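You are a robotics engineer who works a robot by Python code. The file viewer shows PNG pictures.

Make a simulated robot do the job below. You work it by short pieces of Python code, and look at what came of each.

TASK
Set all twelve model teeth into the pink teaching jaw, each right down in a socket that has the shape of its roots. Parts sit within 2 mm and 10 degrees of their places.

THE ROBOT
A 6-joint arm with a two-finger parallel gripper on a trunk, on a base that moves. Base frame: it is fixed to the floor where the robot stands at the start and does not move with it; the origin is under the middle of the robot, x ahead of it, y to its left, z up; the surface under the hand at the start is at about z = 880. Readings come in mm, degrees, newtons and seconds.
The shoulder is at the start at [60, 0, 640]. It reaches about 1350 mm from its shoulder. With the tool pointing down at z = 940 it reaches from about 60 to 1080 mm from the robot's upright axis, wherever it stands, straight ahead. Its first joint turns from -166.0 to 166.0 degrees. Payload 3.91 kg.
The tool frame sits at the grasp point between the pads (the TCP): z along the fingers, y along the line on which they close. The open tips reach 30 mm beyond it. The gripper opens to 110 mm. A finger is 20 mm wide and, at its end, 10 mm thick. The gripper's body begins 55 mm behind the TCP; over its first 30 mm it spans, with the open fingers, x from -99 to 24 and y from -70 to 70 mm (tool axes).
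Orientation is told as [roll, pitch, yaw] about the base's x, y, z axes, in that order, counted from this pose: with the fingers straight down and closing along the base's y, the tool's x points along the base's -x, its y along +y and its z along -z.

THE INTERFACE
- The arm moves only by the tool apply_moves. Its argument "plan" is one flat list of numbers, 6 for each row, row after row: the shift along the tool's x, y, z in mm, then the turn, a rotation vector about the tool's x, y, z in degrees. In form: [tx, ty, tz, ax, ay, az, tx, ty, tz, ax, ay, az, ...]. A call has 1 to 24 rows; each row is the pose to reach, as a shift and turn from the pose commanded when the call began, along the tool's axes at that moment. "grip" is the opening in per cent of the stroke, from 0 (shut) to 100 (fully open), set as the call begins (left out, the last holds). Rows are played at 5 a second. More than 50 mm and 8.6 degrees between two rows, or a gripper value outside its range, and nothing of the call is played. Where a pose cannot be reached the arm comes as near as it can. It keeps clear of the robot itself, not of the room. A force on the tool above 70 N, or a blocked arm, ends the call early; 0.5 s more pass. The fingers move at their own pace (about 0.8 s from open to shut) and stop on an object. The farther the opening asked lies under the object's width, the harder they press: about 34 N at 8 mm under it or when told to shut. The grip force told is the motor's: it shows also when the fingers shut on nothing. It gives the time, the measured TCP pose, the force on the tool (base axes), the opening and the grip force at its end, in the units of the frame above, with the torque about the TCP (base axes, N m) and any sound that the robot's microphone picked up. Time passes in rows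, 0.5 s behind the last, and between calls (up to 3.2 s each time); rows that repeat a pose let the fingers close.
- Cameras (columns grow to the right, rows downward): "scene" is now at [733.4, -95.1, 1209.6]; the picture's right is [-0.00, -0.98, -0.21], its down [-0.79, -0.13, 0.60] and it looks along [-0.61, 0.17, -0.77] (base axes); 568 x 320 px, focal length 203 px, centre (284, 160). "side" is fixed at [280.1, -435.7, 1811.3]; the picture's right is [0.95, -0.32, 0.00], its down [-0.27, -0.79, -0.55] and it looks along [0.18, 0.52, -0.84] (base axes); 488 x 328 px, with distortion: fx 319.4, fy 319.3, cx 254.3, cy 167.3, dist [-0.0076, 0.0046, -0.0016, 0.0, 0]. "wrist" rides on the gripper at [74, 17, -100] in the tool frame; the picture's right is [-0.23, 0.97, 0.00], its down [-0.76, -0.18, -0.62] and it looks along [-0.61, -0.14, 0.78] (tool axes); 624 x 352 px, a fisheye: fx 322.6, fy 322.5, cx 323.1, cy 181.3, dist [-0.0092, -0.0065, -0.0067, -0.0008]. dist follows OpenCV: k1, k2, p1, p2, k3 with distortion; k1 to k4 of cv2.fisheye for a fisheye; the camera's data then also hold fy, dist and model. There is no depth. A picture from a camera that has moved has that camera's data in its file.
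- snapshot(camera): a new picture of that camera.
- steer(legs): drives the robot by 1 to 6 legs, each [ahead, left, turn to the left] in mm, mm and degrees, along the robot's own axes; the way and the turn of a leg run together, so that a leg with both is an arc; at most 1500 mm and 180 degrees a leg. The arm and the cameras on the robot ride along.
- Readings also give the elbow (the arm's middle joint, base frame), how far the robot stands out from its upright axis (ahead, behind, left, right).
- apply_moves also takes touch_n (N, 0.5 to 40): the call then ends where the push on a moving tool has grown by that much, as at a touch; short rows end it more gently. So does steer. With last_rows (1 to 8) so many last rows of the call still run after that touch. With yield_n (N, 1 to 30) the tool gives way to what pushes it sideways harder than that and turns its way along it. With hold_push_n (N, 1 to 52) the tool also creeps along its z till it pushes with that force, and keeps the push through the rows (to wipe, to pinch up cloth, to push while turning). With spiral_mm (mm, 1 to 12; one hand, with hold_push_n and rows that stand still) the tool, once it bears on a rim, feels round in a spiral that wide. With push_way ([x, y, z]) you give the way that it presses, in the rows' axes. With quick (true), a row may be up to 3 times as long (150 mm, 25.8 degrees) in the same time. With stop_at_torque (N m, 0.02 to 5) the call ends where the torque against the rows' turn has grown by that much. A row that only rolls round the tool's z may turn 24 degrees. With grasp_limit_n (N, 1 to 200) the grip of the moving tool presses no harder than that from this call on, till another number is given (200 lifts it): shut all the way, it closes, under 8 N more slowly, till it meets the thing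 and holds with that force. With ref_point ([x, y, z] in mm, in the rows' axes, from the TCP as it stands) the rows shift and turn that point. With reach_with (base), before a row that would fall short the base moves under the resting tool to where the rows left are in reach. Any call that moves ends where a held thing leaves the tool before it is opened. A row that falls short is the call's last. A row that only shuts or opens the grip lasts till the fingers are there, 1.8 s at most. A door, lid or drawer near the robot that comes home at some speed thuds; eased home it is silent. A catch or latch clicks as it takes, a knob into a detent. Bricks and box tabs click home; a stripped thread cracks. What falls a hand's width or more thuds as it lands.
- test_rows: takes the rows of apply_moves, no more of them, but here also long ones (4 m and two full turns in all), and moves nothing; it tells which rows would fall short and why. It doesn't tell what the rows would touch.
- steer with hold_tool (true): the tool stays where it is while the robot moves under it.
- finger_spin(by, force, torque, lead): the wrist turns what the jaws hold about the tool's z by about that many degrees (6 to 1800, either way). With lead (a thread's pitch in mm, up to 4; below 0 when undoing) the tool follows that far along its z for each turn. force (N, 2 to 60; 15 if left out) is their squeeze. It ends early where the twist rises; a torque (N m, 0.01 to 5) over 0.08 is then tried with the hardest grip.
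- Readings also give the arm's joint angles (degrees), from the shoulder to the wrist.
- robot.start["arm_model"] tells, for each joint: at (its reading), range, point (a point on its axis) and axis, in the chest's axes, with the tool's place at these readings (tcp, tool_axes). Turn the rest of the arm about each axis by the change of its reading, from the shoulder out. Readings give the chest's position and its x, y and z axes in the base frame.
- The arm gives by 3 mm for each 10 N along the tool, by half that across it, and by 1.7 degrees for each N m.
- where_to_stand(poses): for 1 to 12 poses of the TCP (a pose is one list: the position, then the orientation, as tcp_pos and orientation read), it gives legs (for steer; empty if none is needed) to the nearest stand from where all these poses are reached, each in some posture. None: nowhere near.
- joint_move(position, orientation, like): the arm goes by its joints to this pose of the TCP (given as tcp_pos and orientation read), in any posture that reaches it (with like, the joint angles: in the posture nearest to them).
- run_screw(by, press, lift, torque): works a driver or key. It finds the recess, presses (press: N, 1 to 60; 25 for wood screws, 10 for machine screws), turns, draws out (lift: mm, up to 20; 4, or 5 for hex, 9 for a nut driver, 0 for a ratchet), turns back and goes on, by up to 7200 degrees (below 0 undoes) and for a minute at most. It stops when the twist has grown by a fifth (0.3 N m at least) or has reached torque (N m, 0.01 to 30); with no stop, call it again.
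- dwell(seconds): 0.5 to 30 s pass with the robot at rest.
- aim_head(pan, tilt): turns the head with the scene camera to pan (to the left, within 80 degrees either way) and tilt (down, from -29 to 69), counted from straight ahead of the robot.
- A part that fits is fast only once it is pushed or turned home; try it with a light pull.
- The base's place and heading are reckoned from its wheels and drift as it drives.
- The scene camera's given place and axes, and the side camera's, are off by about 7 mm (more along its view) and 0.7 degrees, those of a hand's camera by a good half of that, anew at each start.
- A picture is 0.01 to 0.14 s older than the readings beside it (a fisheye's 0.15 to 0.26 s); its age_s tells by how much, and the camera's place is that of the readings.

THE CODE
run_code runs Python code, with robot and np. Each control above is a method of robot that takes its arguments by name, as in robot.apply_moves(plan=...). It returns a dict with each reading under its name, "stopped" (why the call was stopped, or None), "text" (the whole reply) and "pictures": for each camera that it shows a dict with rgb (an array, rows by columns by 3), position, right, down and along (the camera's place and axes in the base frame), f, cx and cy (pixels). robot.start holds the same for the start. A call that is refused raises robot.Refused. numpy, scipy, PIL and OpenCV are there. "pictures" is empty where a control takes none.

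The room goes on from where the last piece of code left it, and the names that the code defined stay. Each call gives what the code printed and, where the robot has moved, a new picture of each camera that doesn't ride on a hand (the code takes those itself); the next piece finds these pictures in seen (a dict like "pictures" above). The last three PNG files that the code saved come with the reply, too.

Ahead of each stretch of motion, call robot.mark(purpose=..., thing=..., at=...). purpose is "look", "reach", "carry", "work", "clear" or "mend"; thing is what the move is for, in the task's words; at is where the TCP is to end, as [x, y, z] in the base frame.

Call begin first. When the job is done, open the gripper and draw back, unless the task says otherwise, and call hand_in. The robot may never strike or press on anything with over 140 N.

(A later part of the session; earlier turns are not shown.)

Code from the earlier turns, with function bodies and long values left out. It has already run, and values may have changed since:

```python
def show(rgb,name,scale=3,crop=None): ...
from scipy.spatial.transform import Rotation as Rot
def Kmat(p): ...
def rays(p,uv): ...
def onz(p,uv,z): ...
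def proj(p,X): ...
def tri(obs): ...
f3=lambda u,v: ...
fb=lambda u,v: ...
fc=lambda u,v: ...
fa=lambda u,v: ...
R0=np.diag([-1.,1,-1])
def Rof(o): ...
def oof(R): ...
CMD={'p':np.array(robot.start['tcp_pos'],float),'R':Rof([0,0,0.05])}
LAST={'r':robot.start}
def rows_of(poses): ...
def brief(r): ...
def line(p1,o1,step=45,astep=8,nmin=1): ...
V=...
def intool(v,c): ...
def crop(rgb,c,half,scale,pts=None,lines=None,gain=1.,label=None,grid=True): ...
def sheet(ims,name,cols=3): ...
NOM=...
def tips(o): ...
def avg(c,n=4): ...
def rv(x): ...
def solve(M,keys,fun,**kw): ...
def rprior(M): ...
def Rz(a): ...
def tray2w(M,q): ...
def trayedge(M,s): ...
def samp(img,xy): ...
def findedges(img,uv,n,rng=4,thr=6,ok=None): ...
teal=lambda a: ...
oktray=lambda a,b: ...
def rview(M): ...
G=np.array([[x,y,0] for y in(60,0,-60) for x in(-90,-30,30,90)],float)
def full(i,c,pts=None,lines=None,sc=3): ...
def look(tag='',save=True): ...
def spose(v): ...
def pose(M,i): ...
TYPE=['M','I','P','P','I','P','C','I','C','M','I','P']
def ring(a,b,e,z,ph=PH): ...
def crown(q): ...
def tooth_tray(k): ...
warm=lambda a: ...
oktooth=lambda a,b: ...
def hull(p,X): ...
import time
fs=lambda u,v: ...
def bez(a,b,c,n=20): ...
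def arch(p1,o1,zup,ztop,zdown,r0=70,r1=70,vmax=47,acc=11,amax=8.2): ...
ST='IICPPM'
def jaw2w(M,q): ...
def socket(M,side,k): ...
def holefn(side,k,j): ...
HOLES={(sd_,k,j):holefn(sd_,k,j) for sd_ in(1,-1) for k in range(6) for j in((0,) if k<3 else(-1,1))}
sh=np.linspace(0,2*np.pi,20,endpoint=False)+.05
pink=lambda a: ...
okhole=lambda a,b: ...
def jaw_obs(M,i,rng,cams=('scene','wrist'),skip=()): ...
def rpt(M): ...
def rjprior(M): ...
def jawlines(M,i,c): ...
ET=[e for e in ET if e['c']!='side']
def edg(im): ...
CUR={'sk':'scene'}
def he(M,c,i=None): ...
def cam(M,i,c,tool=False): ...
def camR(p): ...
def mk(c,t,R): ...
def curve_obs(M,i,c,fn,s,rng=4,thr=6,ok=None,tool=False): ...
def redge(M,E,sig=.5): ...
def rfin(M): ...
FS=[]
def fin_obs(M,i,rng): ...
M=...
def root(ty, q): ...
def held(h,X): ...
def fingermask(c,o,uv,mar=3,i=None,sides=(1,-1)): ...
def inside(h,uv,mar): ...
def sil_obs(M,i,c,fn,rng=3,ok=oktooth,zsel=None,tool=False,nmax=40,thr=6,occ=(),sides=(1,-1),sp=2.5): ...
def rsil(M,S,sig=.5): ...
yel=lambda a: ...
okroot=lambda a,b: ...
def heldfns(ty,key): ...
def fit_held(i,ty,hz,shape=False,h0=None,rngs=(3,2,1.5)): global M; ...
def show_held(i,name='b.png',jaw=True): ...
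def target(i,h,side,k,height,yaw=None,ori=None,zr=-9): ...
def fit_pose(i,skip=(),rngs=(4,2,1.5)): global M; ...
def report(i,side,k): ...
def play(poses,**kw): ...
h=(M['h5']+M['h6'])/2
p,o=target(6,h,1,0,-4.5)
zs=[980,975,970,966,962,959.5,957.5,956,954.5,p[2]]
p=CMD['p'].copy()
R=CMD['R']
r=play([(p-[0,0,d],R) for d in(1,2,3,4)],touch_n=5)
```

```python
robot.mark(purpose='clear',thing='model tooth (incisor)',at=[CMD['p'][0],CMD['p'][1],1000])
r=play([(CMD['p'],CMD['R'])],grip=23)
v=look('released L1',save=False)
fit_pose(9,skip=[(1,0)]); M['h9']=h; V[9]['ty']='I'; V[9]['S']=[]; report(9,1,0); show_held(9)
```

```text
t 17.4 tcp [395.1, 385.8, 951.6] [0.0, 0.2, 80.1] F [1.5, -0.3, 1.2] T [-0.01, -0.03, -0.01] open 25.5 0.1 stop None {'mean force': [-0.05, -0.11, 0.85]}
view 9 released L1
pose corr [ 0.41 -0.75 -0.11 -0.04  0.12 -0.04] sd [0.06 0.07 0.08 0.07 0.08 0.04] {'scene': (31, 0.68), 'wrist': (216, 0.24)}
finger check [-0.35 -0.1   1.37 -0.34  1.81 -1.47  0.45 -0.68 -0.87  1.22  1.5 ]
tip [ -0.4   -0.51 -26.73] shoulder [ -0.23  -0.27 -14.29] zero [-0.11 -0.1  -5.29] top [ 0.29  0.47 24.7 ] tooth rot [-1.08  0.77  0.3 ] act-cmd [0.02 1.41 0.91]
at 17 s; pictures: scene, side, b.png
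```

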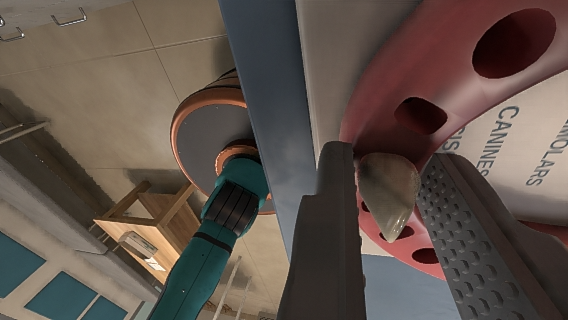

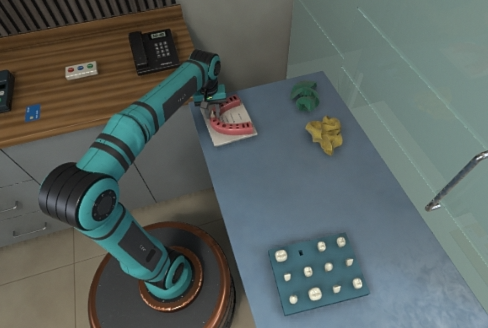

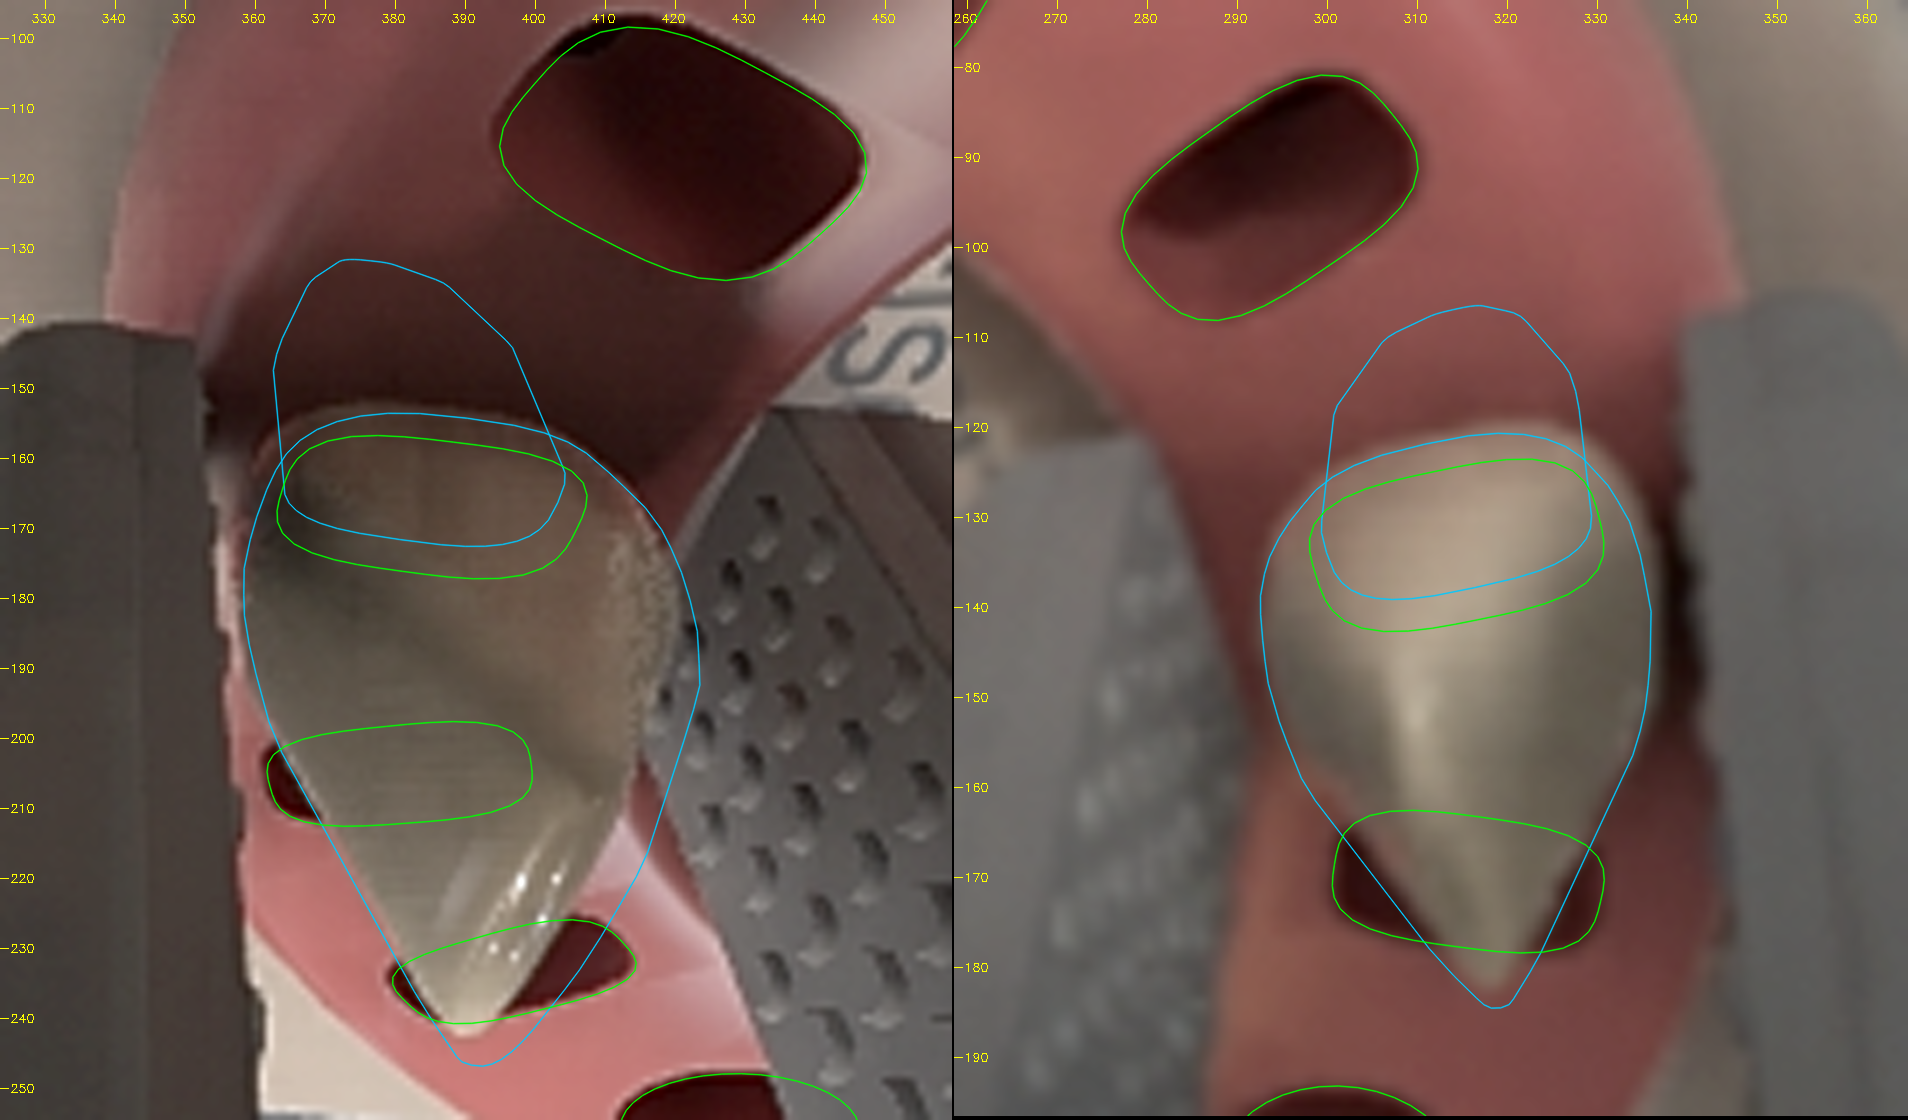

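```python
yel=lambda a:a[2]<.77*a[1] and a[0]>a[1]
M['scene2']=M['scene1'].copy()
for i in range(6,10): V[i]['sk']='scene2'
CUR['sk']='scene2'
EJ=jaw_obs(M,5,1.5)+jaw_obs(M,6,2)+jaw_obs(M,7,2,skip=[(1,0)])+jaw_obs(M,9,2,skip=[(1,0)])
EF=sum([fin_obs(M,i,2.5) for i in(4,5,6,7,9)],[])
for e in EF: e['sig']=1.
t0=time.time()
M,sd,s=solve(M,['scene','scene1','scene2','wrist','fin','tray','jaw','sock','hole']+['v%d'%i for i in(0,1,2,3,4,5,6,7,9)],lambda M:np.r_[rfin(M),rprior(M),rview(M),redge(M,ET+EJ+EF),rjprior(M),(M['scene2']-M['scene1'])/[.5,.5,.5,.2,.2,.2]],loss='soft_l1',max_nfev=10,x_scale='jac')
print(time.time()-t0,len(EJ),np.std(redge(M,EJ))*.5,np.std(redge(M,ET))*.5,np.std(rfin(M))*.5,np.std(redge(M,EF)))
for k in sd: print(k,M[k])
h=fit_held(5,'I',21.5,shape=True); fit_held(6,'I',21.5); fit_held(3,'I',22.5); fit_held(9,'I',23.2,rngs=(3,2)); report(9,1,0); show_held(3,jaw=False)
```

```text
8.616926431655884 68 0.18621641077467532 0.20402962340529068 0.5424975239001163 0.6697758622601814
scene [-5.26  5.36  3.04 -0.26 -0.42  0.03]
scene1 [-5.83  4.18  3.37 -0.03 -0.23  0.14]
scene2 [-5.75  3.98  2.99 -0.12 -0.27  0.08]
wrist [-3.49  4.03  0.59 -0.05  0.05  0.01]
fin [ 9.71 29.89  0.76]
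tray [ 524.74 -257.83  902.73   -6.18  240.72  180.72]
jaw [396.89 377.21 921.61   1.32]
sock [-0.   10.76 78.71  8.62 30.45 55.31 25.08 47.25 38.47 46.63 59.76 24.03 69.45 67.91 15.69 99.05 74.15  8.49]
hole [4.6  7.58 3.14 0.   7.43 7.35 1.99 0.   5.15 3.79 3.07 6.22 4.39 9.77 3.18 8.22]
v0 [ 0.25 -0.17 -0.18  0.01 -0.02  0.02]
v1 [-0.07 -0.16 -0.32  0.01  0.01 -0.  ]
v2 [ 0.1   0.1   1.22 -0.02  0.02  0.02]
v3 [-0.1   0.19  0.66 -0.02  0.02 -0.  ]
v4 [-0.16  0.02 -0.79  0.02  0.01 -0.01]
v5 [-0.23  0.49  0.2   0.14  0.04  0.01]
v6 [ 0.08 -0.06 -0.22  0.01  0.03  0.01]
v7 [ 0.05 -0.1   0.36 -0.18 -0.05 -0.01]
v9 [ 0.08 -0.21 -0.32  0.05  0.02 -0.01]
held [-0.59  0.   21.34  1.18  0.23 -0.85] sd [0.14 0.08 0.16 0.23 0.27 0.91] tip [-0.45 -0.73 56.9 ] n [23, 36, 22, 25] rms [0.53 0.3  0.41 0.28]
root [ 4.    7.    3.79  6.82  2.77  4.54  0.79  2.14  9.47 21.57  3.    0.  ]
held [-0.77 -0.03 21.39  0.99  0.48 -0.09] sd [0.14 0.06 0.11 0.17 0.27 0.79] tip [-0.47 -0.65 56.95] n [21, 33, 21, 23] rms [0.57 0.43 0.38 0.42]
held [-0.32  0.18 21.92 -0.35 -2.76 -2.47] sd [0.15 0.08 0.14 0.45 0.91 0.99] tip [-2.03  0.43 57.45] n [39, 6, 35] rms [0.43 0.43 0.63]
held [-0.65  0.29 23.    0.61 -0.03 -0.46] sd [0.26 0.13 0.12 0.55 1.44 1.14] tip [-0.68 -0.09 58.57] n [41, 37] rms [0.82 0.56]
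tip [ -0.21   0.03 -28.37] shoulder [ -0.19   0.16 -15.8 ] zero [-0.18  0.26 -6.8 ] top [-0.15  0.58 23.2 ] tooth rot [-0.61  0.07  0.7 ] act-cmd [-0.31  1.96  0.71]
at 17 s; pictures: b.png
```

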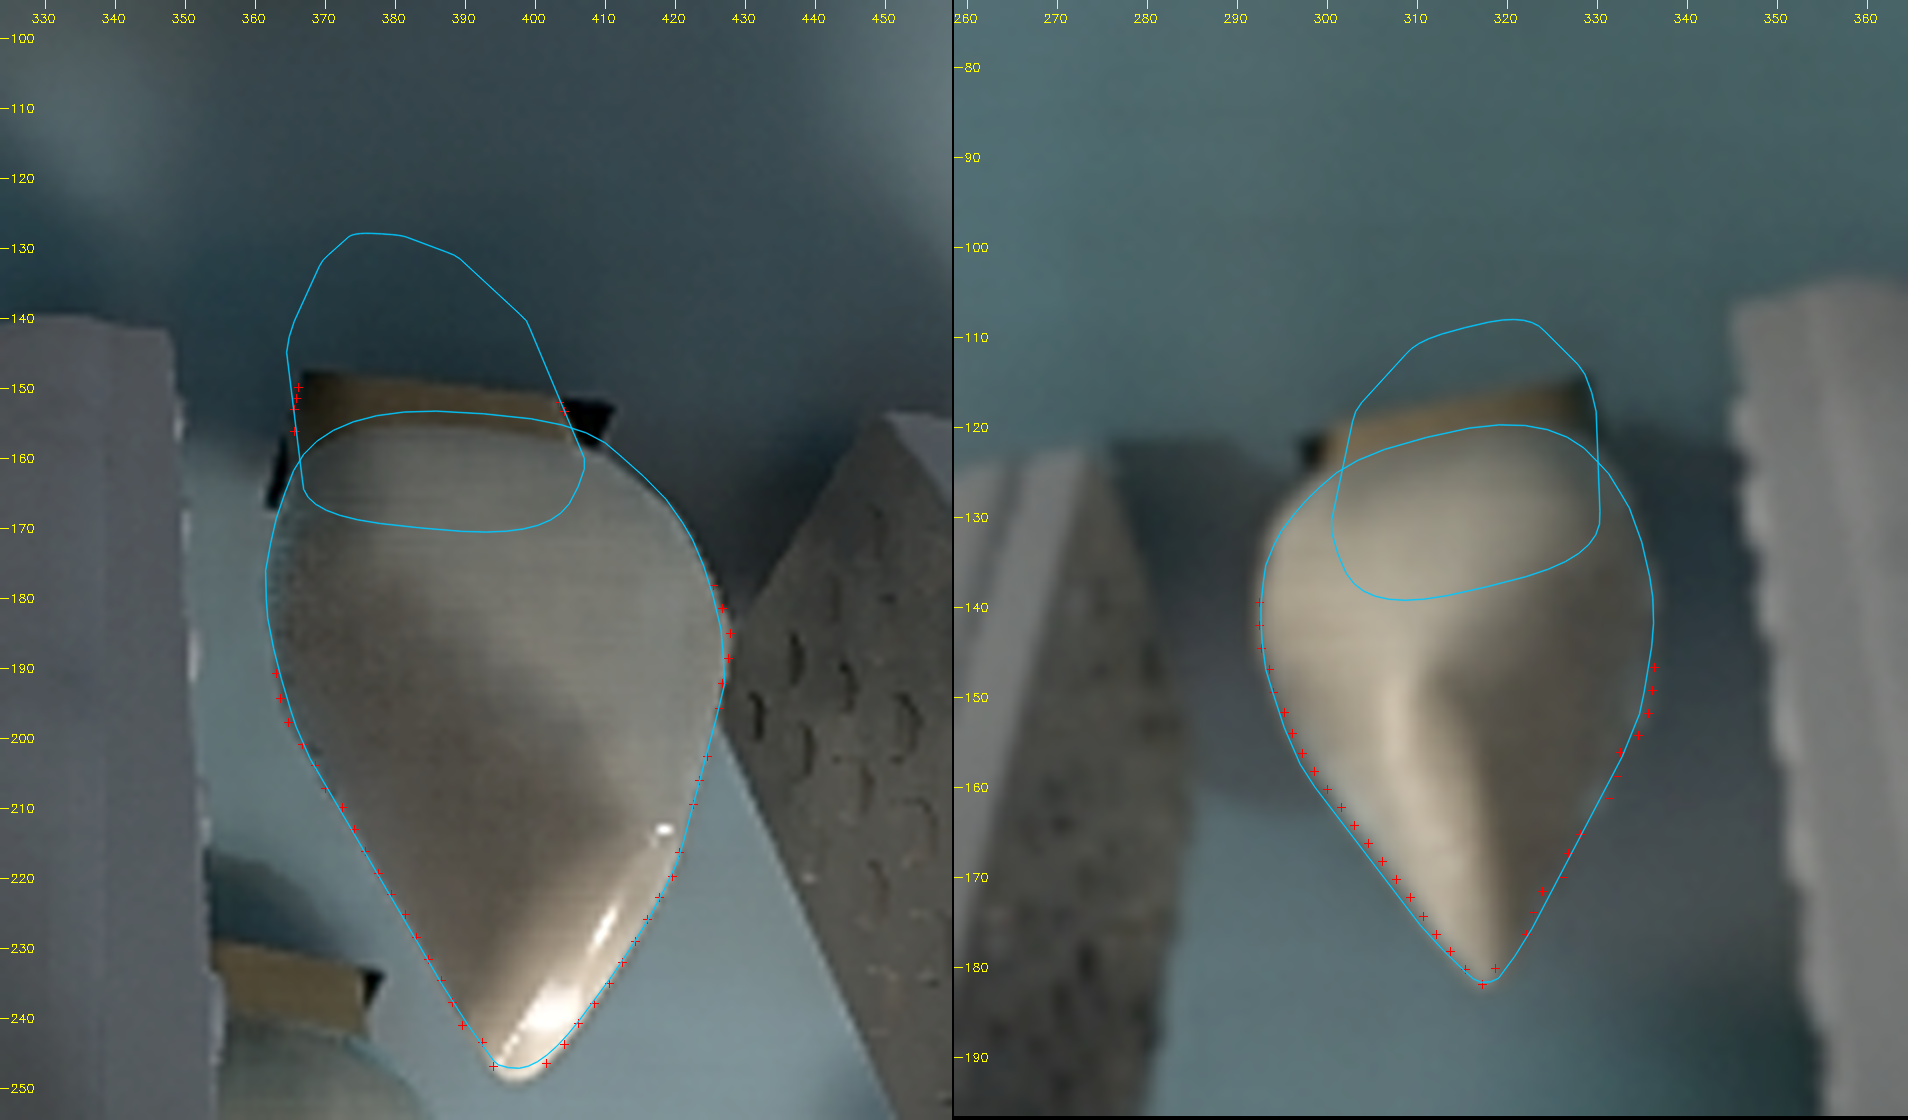

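```python
OPEN={'I':28,'C':32,'P':35,'M':40}; HZ={'I':24.8,'C':25.,'P':25.,'M':25.}
DONE=[(1,0)]; OFFT=np.array([-1.1,.35,.9])
def fit_crown(i,ty,hz,rngs=(6,3,2)):
    global M
    key='h%d'%i; hp=np.array([0,0,hz,0,0,0.]); M[key]=hp.copy(); cf,rf=heldfns(ty,key)
    for rng in rngs:
        S=[sil_obs(M,i,c,cf,rng,ok=None,zsel=lambda j:j>=36*2,tool=True,sides=(1,),nmax=70) for c in NOM]; S=[e for e in S if e]
        M,sd,s=solve(M,[key],lambda M:np.r_[rsil(M,S,.8),(M[key]-hp)/[2,2,2,.5,.5,1.5]],loss='soft_l1',max_nfev=15)
    print('crown',M[key],'rms',np.round([np.std(rsil(M,[e]))*.5 for e in S],2),[len(e['uv']) for e in S]); V[i]['S']=S; V[i]['ty']=ty; return M[key]
def go_pick(k):
    ty=TYPE[k]; g=tray2w(M,G[k]+[0,0,14+HZ[ty]])[0]
    robot.mark(purpose='reach',thing='model tooth (%s)'%NAME[ty],at=[float(x) for x in g])
    ps=arch(g-OFFT,[0,0,-6.1],985,1025,975,r0=80,r1=80); print(len(ps),'rows')
    r=play(ps,grip=OPEN[ty]); v=look('at tooth %d'%k,save=False); i=len(V)-1
    print('scene pose - cmd',spose(v)[0]-v['cmd'][0],oof(spose(v)[1]))
    EF=fin_obs(M,i,4); print('finger check',np.array([np.median(redge(M,[e]))*.5 for e in EF if len(e['s'])]))
    h=fit_crown(i,ty,HZ[ty]); show_held(i,'a.png',jaw=False); return h
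NAME={'I':'incisor','C':'canine','P':'premolar','M':'molar'}
h=go_pick(4)
```

```text
21 rows
t 22.6 tcp [436.1, -246.7, 941.5] [0.0, 0.1, -6.1] F [-0.5, 0.0, -0.5] T [0.0, -0.01, 0.01] open 30.4 0.0 stop None {}
view 10 at tooth 4
scene pose - cmd [-0.36  0.07  1.18] [ 0.11  0.06 -6.01]
finger check [-0.22 -3.14  0.4  -1.31 -0.02 -1.79  0.19 -2.32  0.18]
crown [-1.23  0.21 25.57 -0.33 -0.69  0.63] rms [0.77 1.  ] [38, 18]
at 23 s; pictures: scene, side, a.png
```

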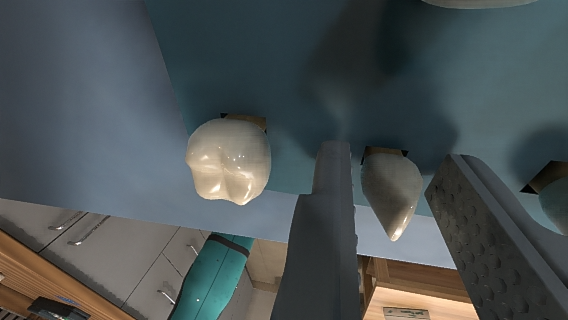

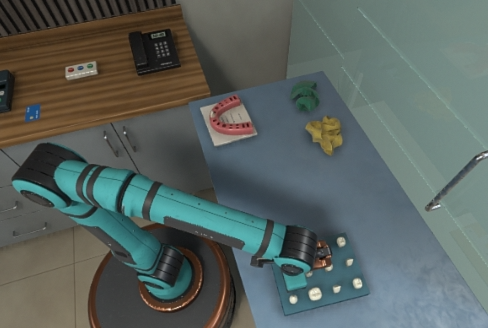

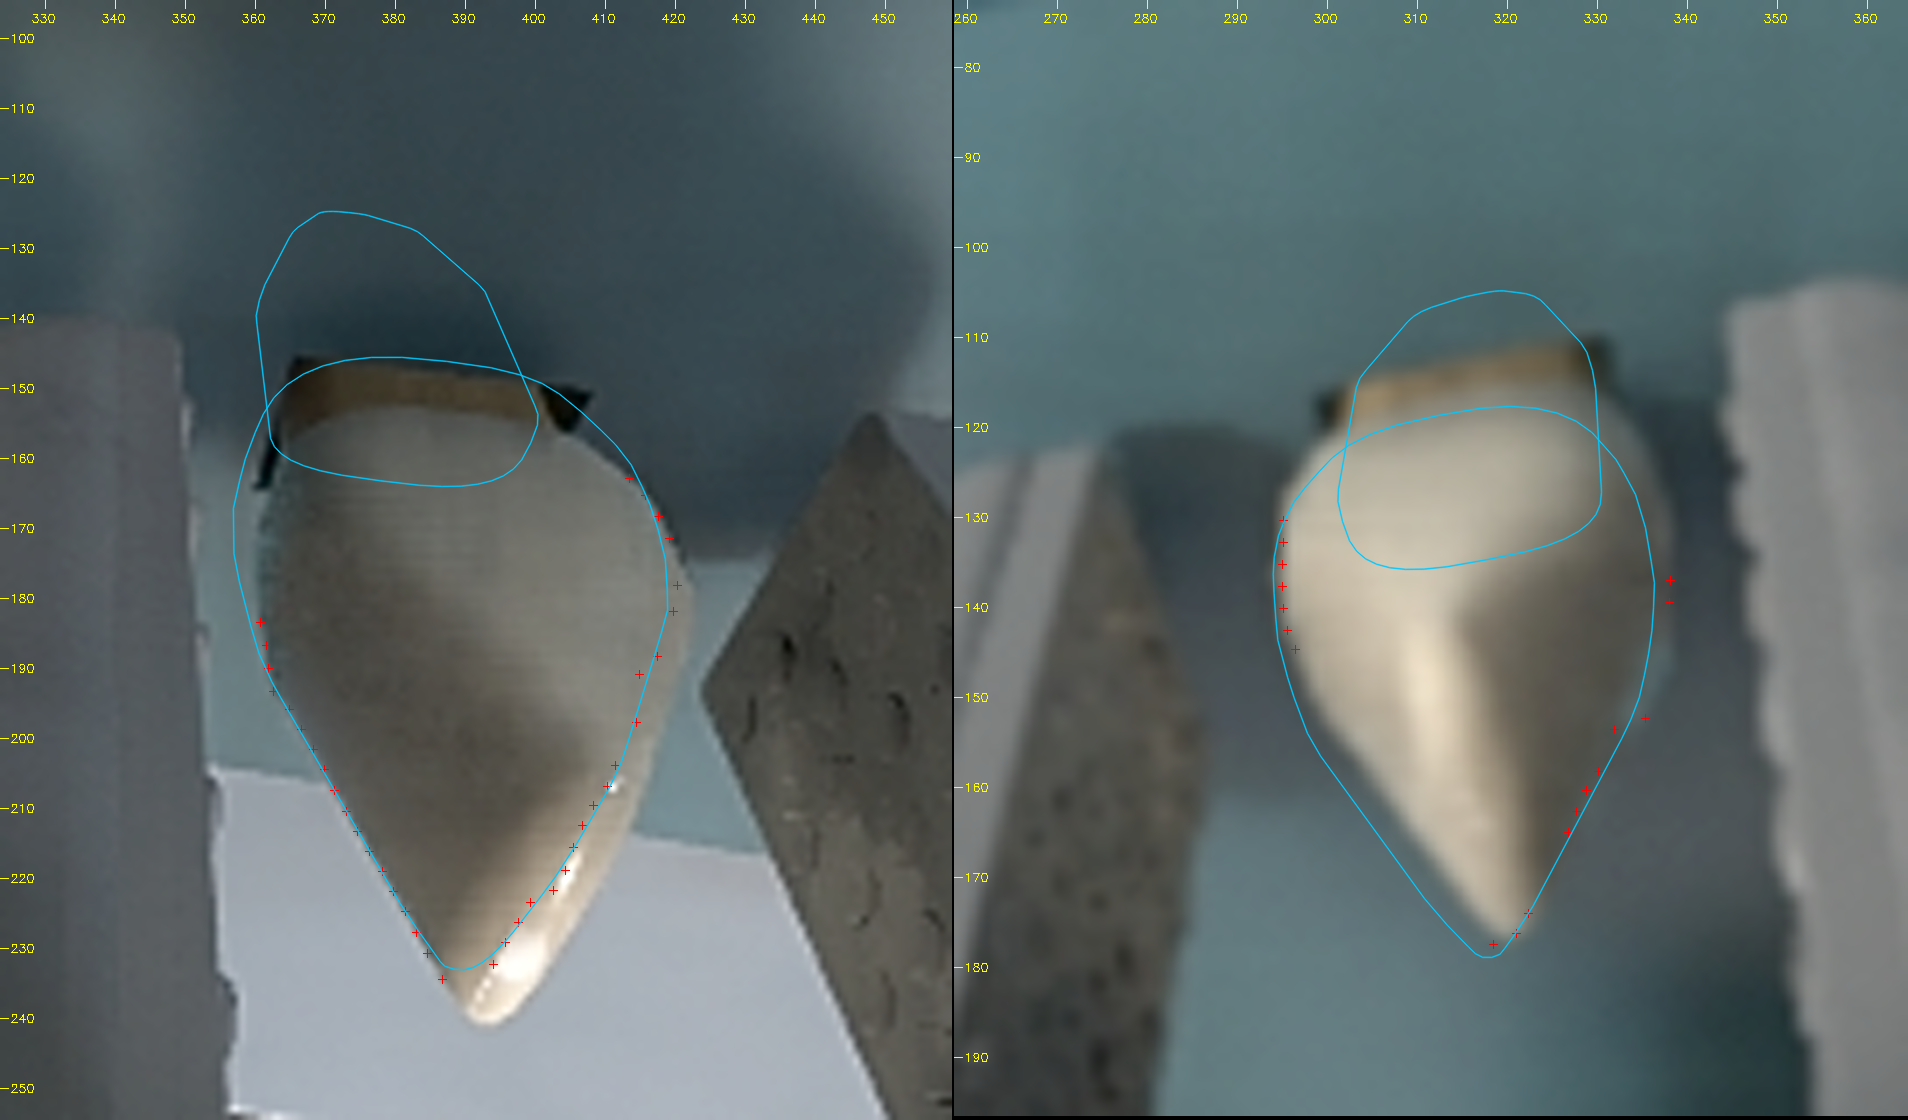

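```python
FS=[(1,np.array([[-9.6,3.6,30.2],[-9.6,1.3,30.2]])),(1,np.array([[-9.6,.62,26],[-9.6,.62,-2]])),(1,np.array([[-9.6,.62,-5],[-9.6,.62,-15.5]])),
    (-1,np.array([[9.6,-.68,5],[9.6,-.68,-12]])),(-1,np.array([[-9.6,-1.5,30.1],[-9.6,-3.8,30.2]])),(-1,np.array([[-9.6,-.9,22],[-9.6,-.9,-14]])),FS[1],FS[5],FS[9]]
def fcheck(i,rng=3):
    EF=fin_obs(M,i,rng); print('finger check',np.array([np.median(redge(M,[e]))*.5 if len(e['s']) else np.nan for e in EF]))
V[10]['sk']='scene'; CUR['sk']='scene'
for i in(3,4,5,6,10): fcheck(i)
h=fit_crown(10,'I',24.8); show_held(10,'a.png',jaw=False)
```

```text
finger check [-0.02  0.36 -0.17 -0.2  -0.11 -1.27 -0.48 -0.13   nan]
finger check [-0.2  -0.09 -0.22 -0.06 -0.18 -0.91  0.18  0.52 -0.35]
finger check [-0.13 -0.43 -0.32 -0.03  0.01 -0.29 -0.49 -0.29 -0.43]
finger check [-0.11 -0.22  0.12  0.02  0.05 -0.07 -0.61  0.   -0.62]
finger check [ 0.04  0.29  0.22 -0.29 -0.37 -1.42 -1.53 -0.04   nan]
crown [ 0.18  0.85 24.7  -0.67 -1.07 -2.6 ] rms [0.74 1.17] [50, 43]
at 23 s; pictures: a.png
```

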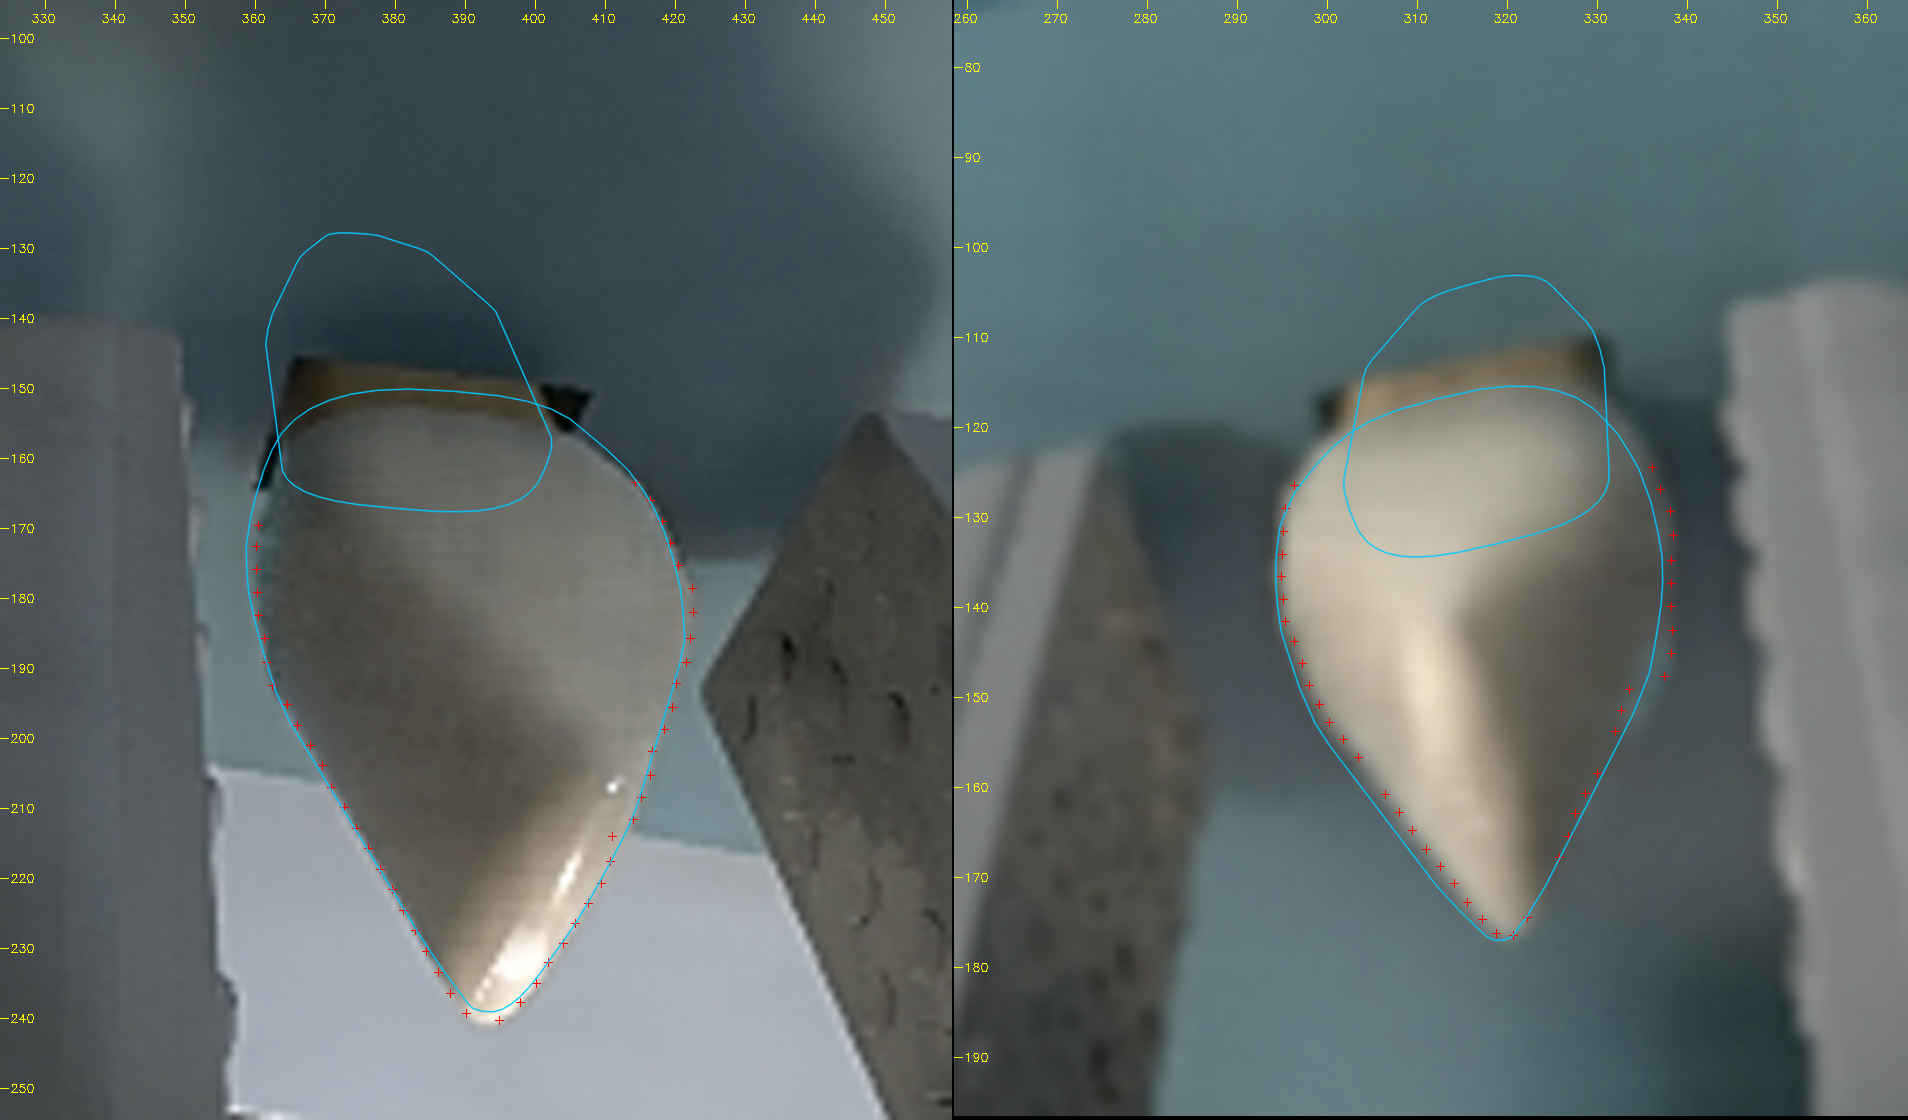

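```python
OFFJ=np.array([-.75,2.2,.7]); DRJ=rv([-.05,.2,0])
def scene_guess(yaw):
    def comp(y):
        return Rof([0,0,y]).T[:2,:2]
    A=np.vstack([np.c_[np.eye(2),comp(y)] for y,_ in SG]); b=np.concatenate([m[:2] for _,m in SG])
    x=np.linalg.lstsq(A,b,rcond=None)[0]; m=np.mean([m for _,m in SG],0); m[:2]=x[:2]+comp(yaw)@x[2:]; return m
SG=[(-6,M['scene'].copy()),(62,M['scene1'].copy()),(80,M['scene2'].copy())]
def seated(M,side,k,d=np.zeros(6)):
    X,a=socket(M,side,k); return ((crown(M['c'+ST[k]])-[0,0,7])@rv(d[3:]).T+d[:3])@Rz(a).T+X
def jaw_obs(M,i,rng,cams=('scene','wrist'),skip=(),occ=None):
    E=[]
    for c in cams:
        p=cam(M,i,c); hs=[]
        for d in DONE:
            X=seated(M,*d)
            if ((X-p['position'])@p['along']).min()>5: hs.append(hull(p,X))
        if occ is not None: hs+=[hull(cam(M,i,c,True),X) for X in occ]
        for key,f in HOLES.items():
            if key[:2] in skip or key[:2] in DONE: continue
            X=f(M,sh)
            if ((X-p['position'])@p['along']).min()<25: continue
            uv=proj(p,X); H,W=V[i][c]['rgb'].shape[:2]
            keep=(uv[:,0]>3)&(uv[:,0]<W-3)&(uv[:,1]>3)&(uv[:,1]<H-3)
            if keep.sum()<5: continue
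            keep&=~fingermask(c,V[i]['open'],uv,3,i)
            for h_ in hs: keep&=~inside(h_,uv,2)
            if keep.sum()<5: continue
            e=curve_obs(M,i,c,f,sh[keep],rng,10,okhole); e['key']=key
            if len(e['s'])>=4: E.append(e)
    return E
def fit_pose(i,skip=(),rngs=(5,3,2,1.5),occ=None):
    global M
    k='v%d'%i; M[k]=np.zeros(6); sk='sc%d'%i; g=scene_guess(V[i]['ori'][2]); M[sk]=g.copy(); V[i]['sk']=sk
    pr=lambda M:(M[sk]-g)/[.4,.5,.3,.06,.06,.06]
    for rng in(5,3):
        EF=fin_obs(M,i,rng); M,sd,s=solve(M,[sk],lambda M:np.r_[redge(M,EF,1.),pr(M)],loss='soft_l1',max_nfev=15)
    for rng in rngs:
        E=jaw_obs(M,i,rng,skip=skip,occ=occ); EF=fin_obs(M,i,2)
        M,sd,s=solve(M,[k,sk],lambda M:np.r_[redge(M,E),redge(M,EF,1.),M[k]/[1,1,1,.1,.1,.1],pr(M)],loss='soft_l1',max_nfev=15)
    V[i]['EJ']=E; V[i]['EF']=EF
    print('pose corr',M[k],'sd',sd[k][:3],'scene',M[sk][:3],'guess',g[:3],{c:(sum(len(e['s']) for e in E if e['c']==c),round(float(np.sqrt(np.mean(np.r_[0,redge(M,[e for e in E if e['c']==c])]**2)))*.5,2)) for c in NOM}); fcheck(i)
def grip(h,ty):
    d=np.array([h[0],h[1],0]); d[np.abs(d)<.3]=0
    r=play([(CMD['p']+CMD['R']@d,CMD['R'])],grip=0)
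    return r
def carry(ty,side,k,yaw=None,hov=7):
    X,a=socket(M,side,k); o=[0,0,a if yaw is None else yaw]; h=np.array([0,0,HZ[ty],0,0,0.]); L=M['r'+ty][9]
    p=X+[0,0,hov]-DRJ@Rof(o)@held(h,[0,0,-L])[0]-OFFJ
    robot.mark(purpose='carry',thing='model tooth (%s)'%NAME[ty],at=[float(X[0]),float(X[1]),float(X[2]+7+HZ[ty])])
    ps=arch(p,o,978,1045,1013,r0=90,r1=70); print(len(ps),'rows')
    r=play(ps); v=look('hover %d %d'%(side,k),save=False); return len(V)-1
def measure(i,ty,side,k,shape=False):
    h=np.array([0,0,HZ[ty],0,0,0.])
    fit_pose(i,occ=[held(h,X) for X in [crown(M['c'+ty])]+root(ty,M['r'+ty])])
    h=fit_held(i,ty,HZ[ty],shape=shape,rngs=(4,3,2,1.5)); report(i,side,k); show_held(i); return h
r=grip(h,'I')
assert 15<r['opening']<19
i=carry('I',-1,0); h=measure(i,'I',-1,0); show(V[i]['wrist']['rgb'],'w.png',3)
```

```text
t 23.8 tcp [435.2, -245.1, 942.3] [0.1, 0.4, -6.1] F [0.5, -1.7, 0.1] T [-0.06, 0.01, 0.0] open 16.6 20.6 stop None {}
20 rows
t 29.0 tcp [397.6, 366.5, 988.5] [-0.1, 0.0, -77.4] F [-0.2, 0.7, 0.4] T [-0.01, 0.02, 0.04] open 16.6 20.4 stop None {}
view 11 hover -1 0
pose corr [ 0.46  2.29 -0.8   0.   -0.26  0.03] sd [0.12 0.1  0.17] scene [-4.54  5.75  2.4 ] guess [-4.    5.19  3.13] {'scene': (194, 0.18), 'wrist': (143, 0.26)}
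finger check [-0.52 -0.28  0.17 -0.6  -0.45 -2.18  0.97  0.7  -0.97]
held [ 0.12 -0.43 25.43  1.43  0.91 -3.44] sd [0.13 0.06 0.14 0.15 0.3  0.87] tip [ 0.66 -1.34 60.98] n [22, 31, 26, 20] rms [0.44 0.32 0.49 0.37]
tip [-1.23  0.14  4.03] shoulder [-1.05  0.43 16.6 ] zero [-0.93  0.63 25.6 ] top [-0.51  1.31 55.59] tooth rot [-1.28  0.84  3.54] act-cmd [ 0.18  3.07 -1.65]
at 29 s; pictures: scene, side, b.png, w.png
```

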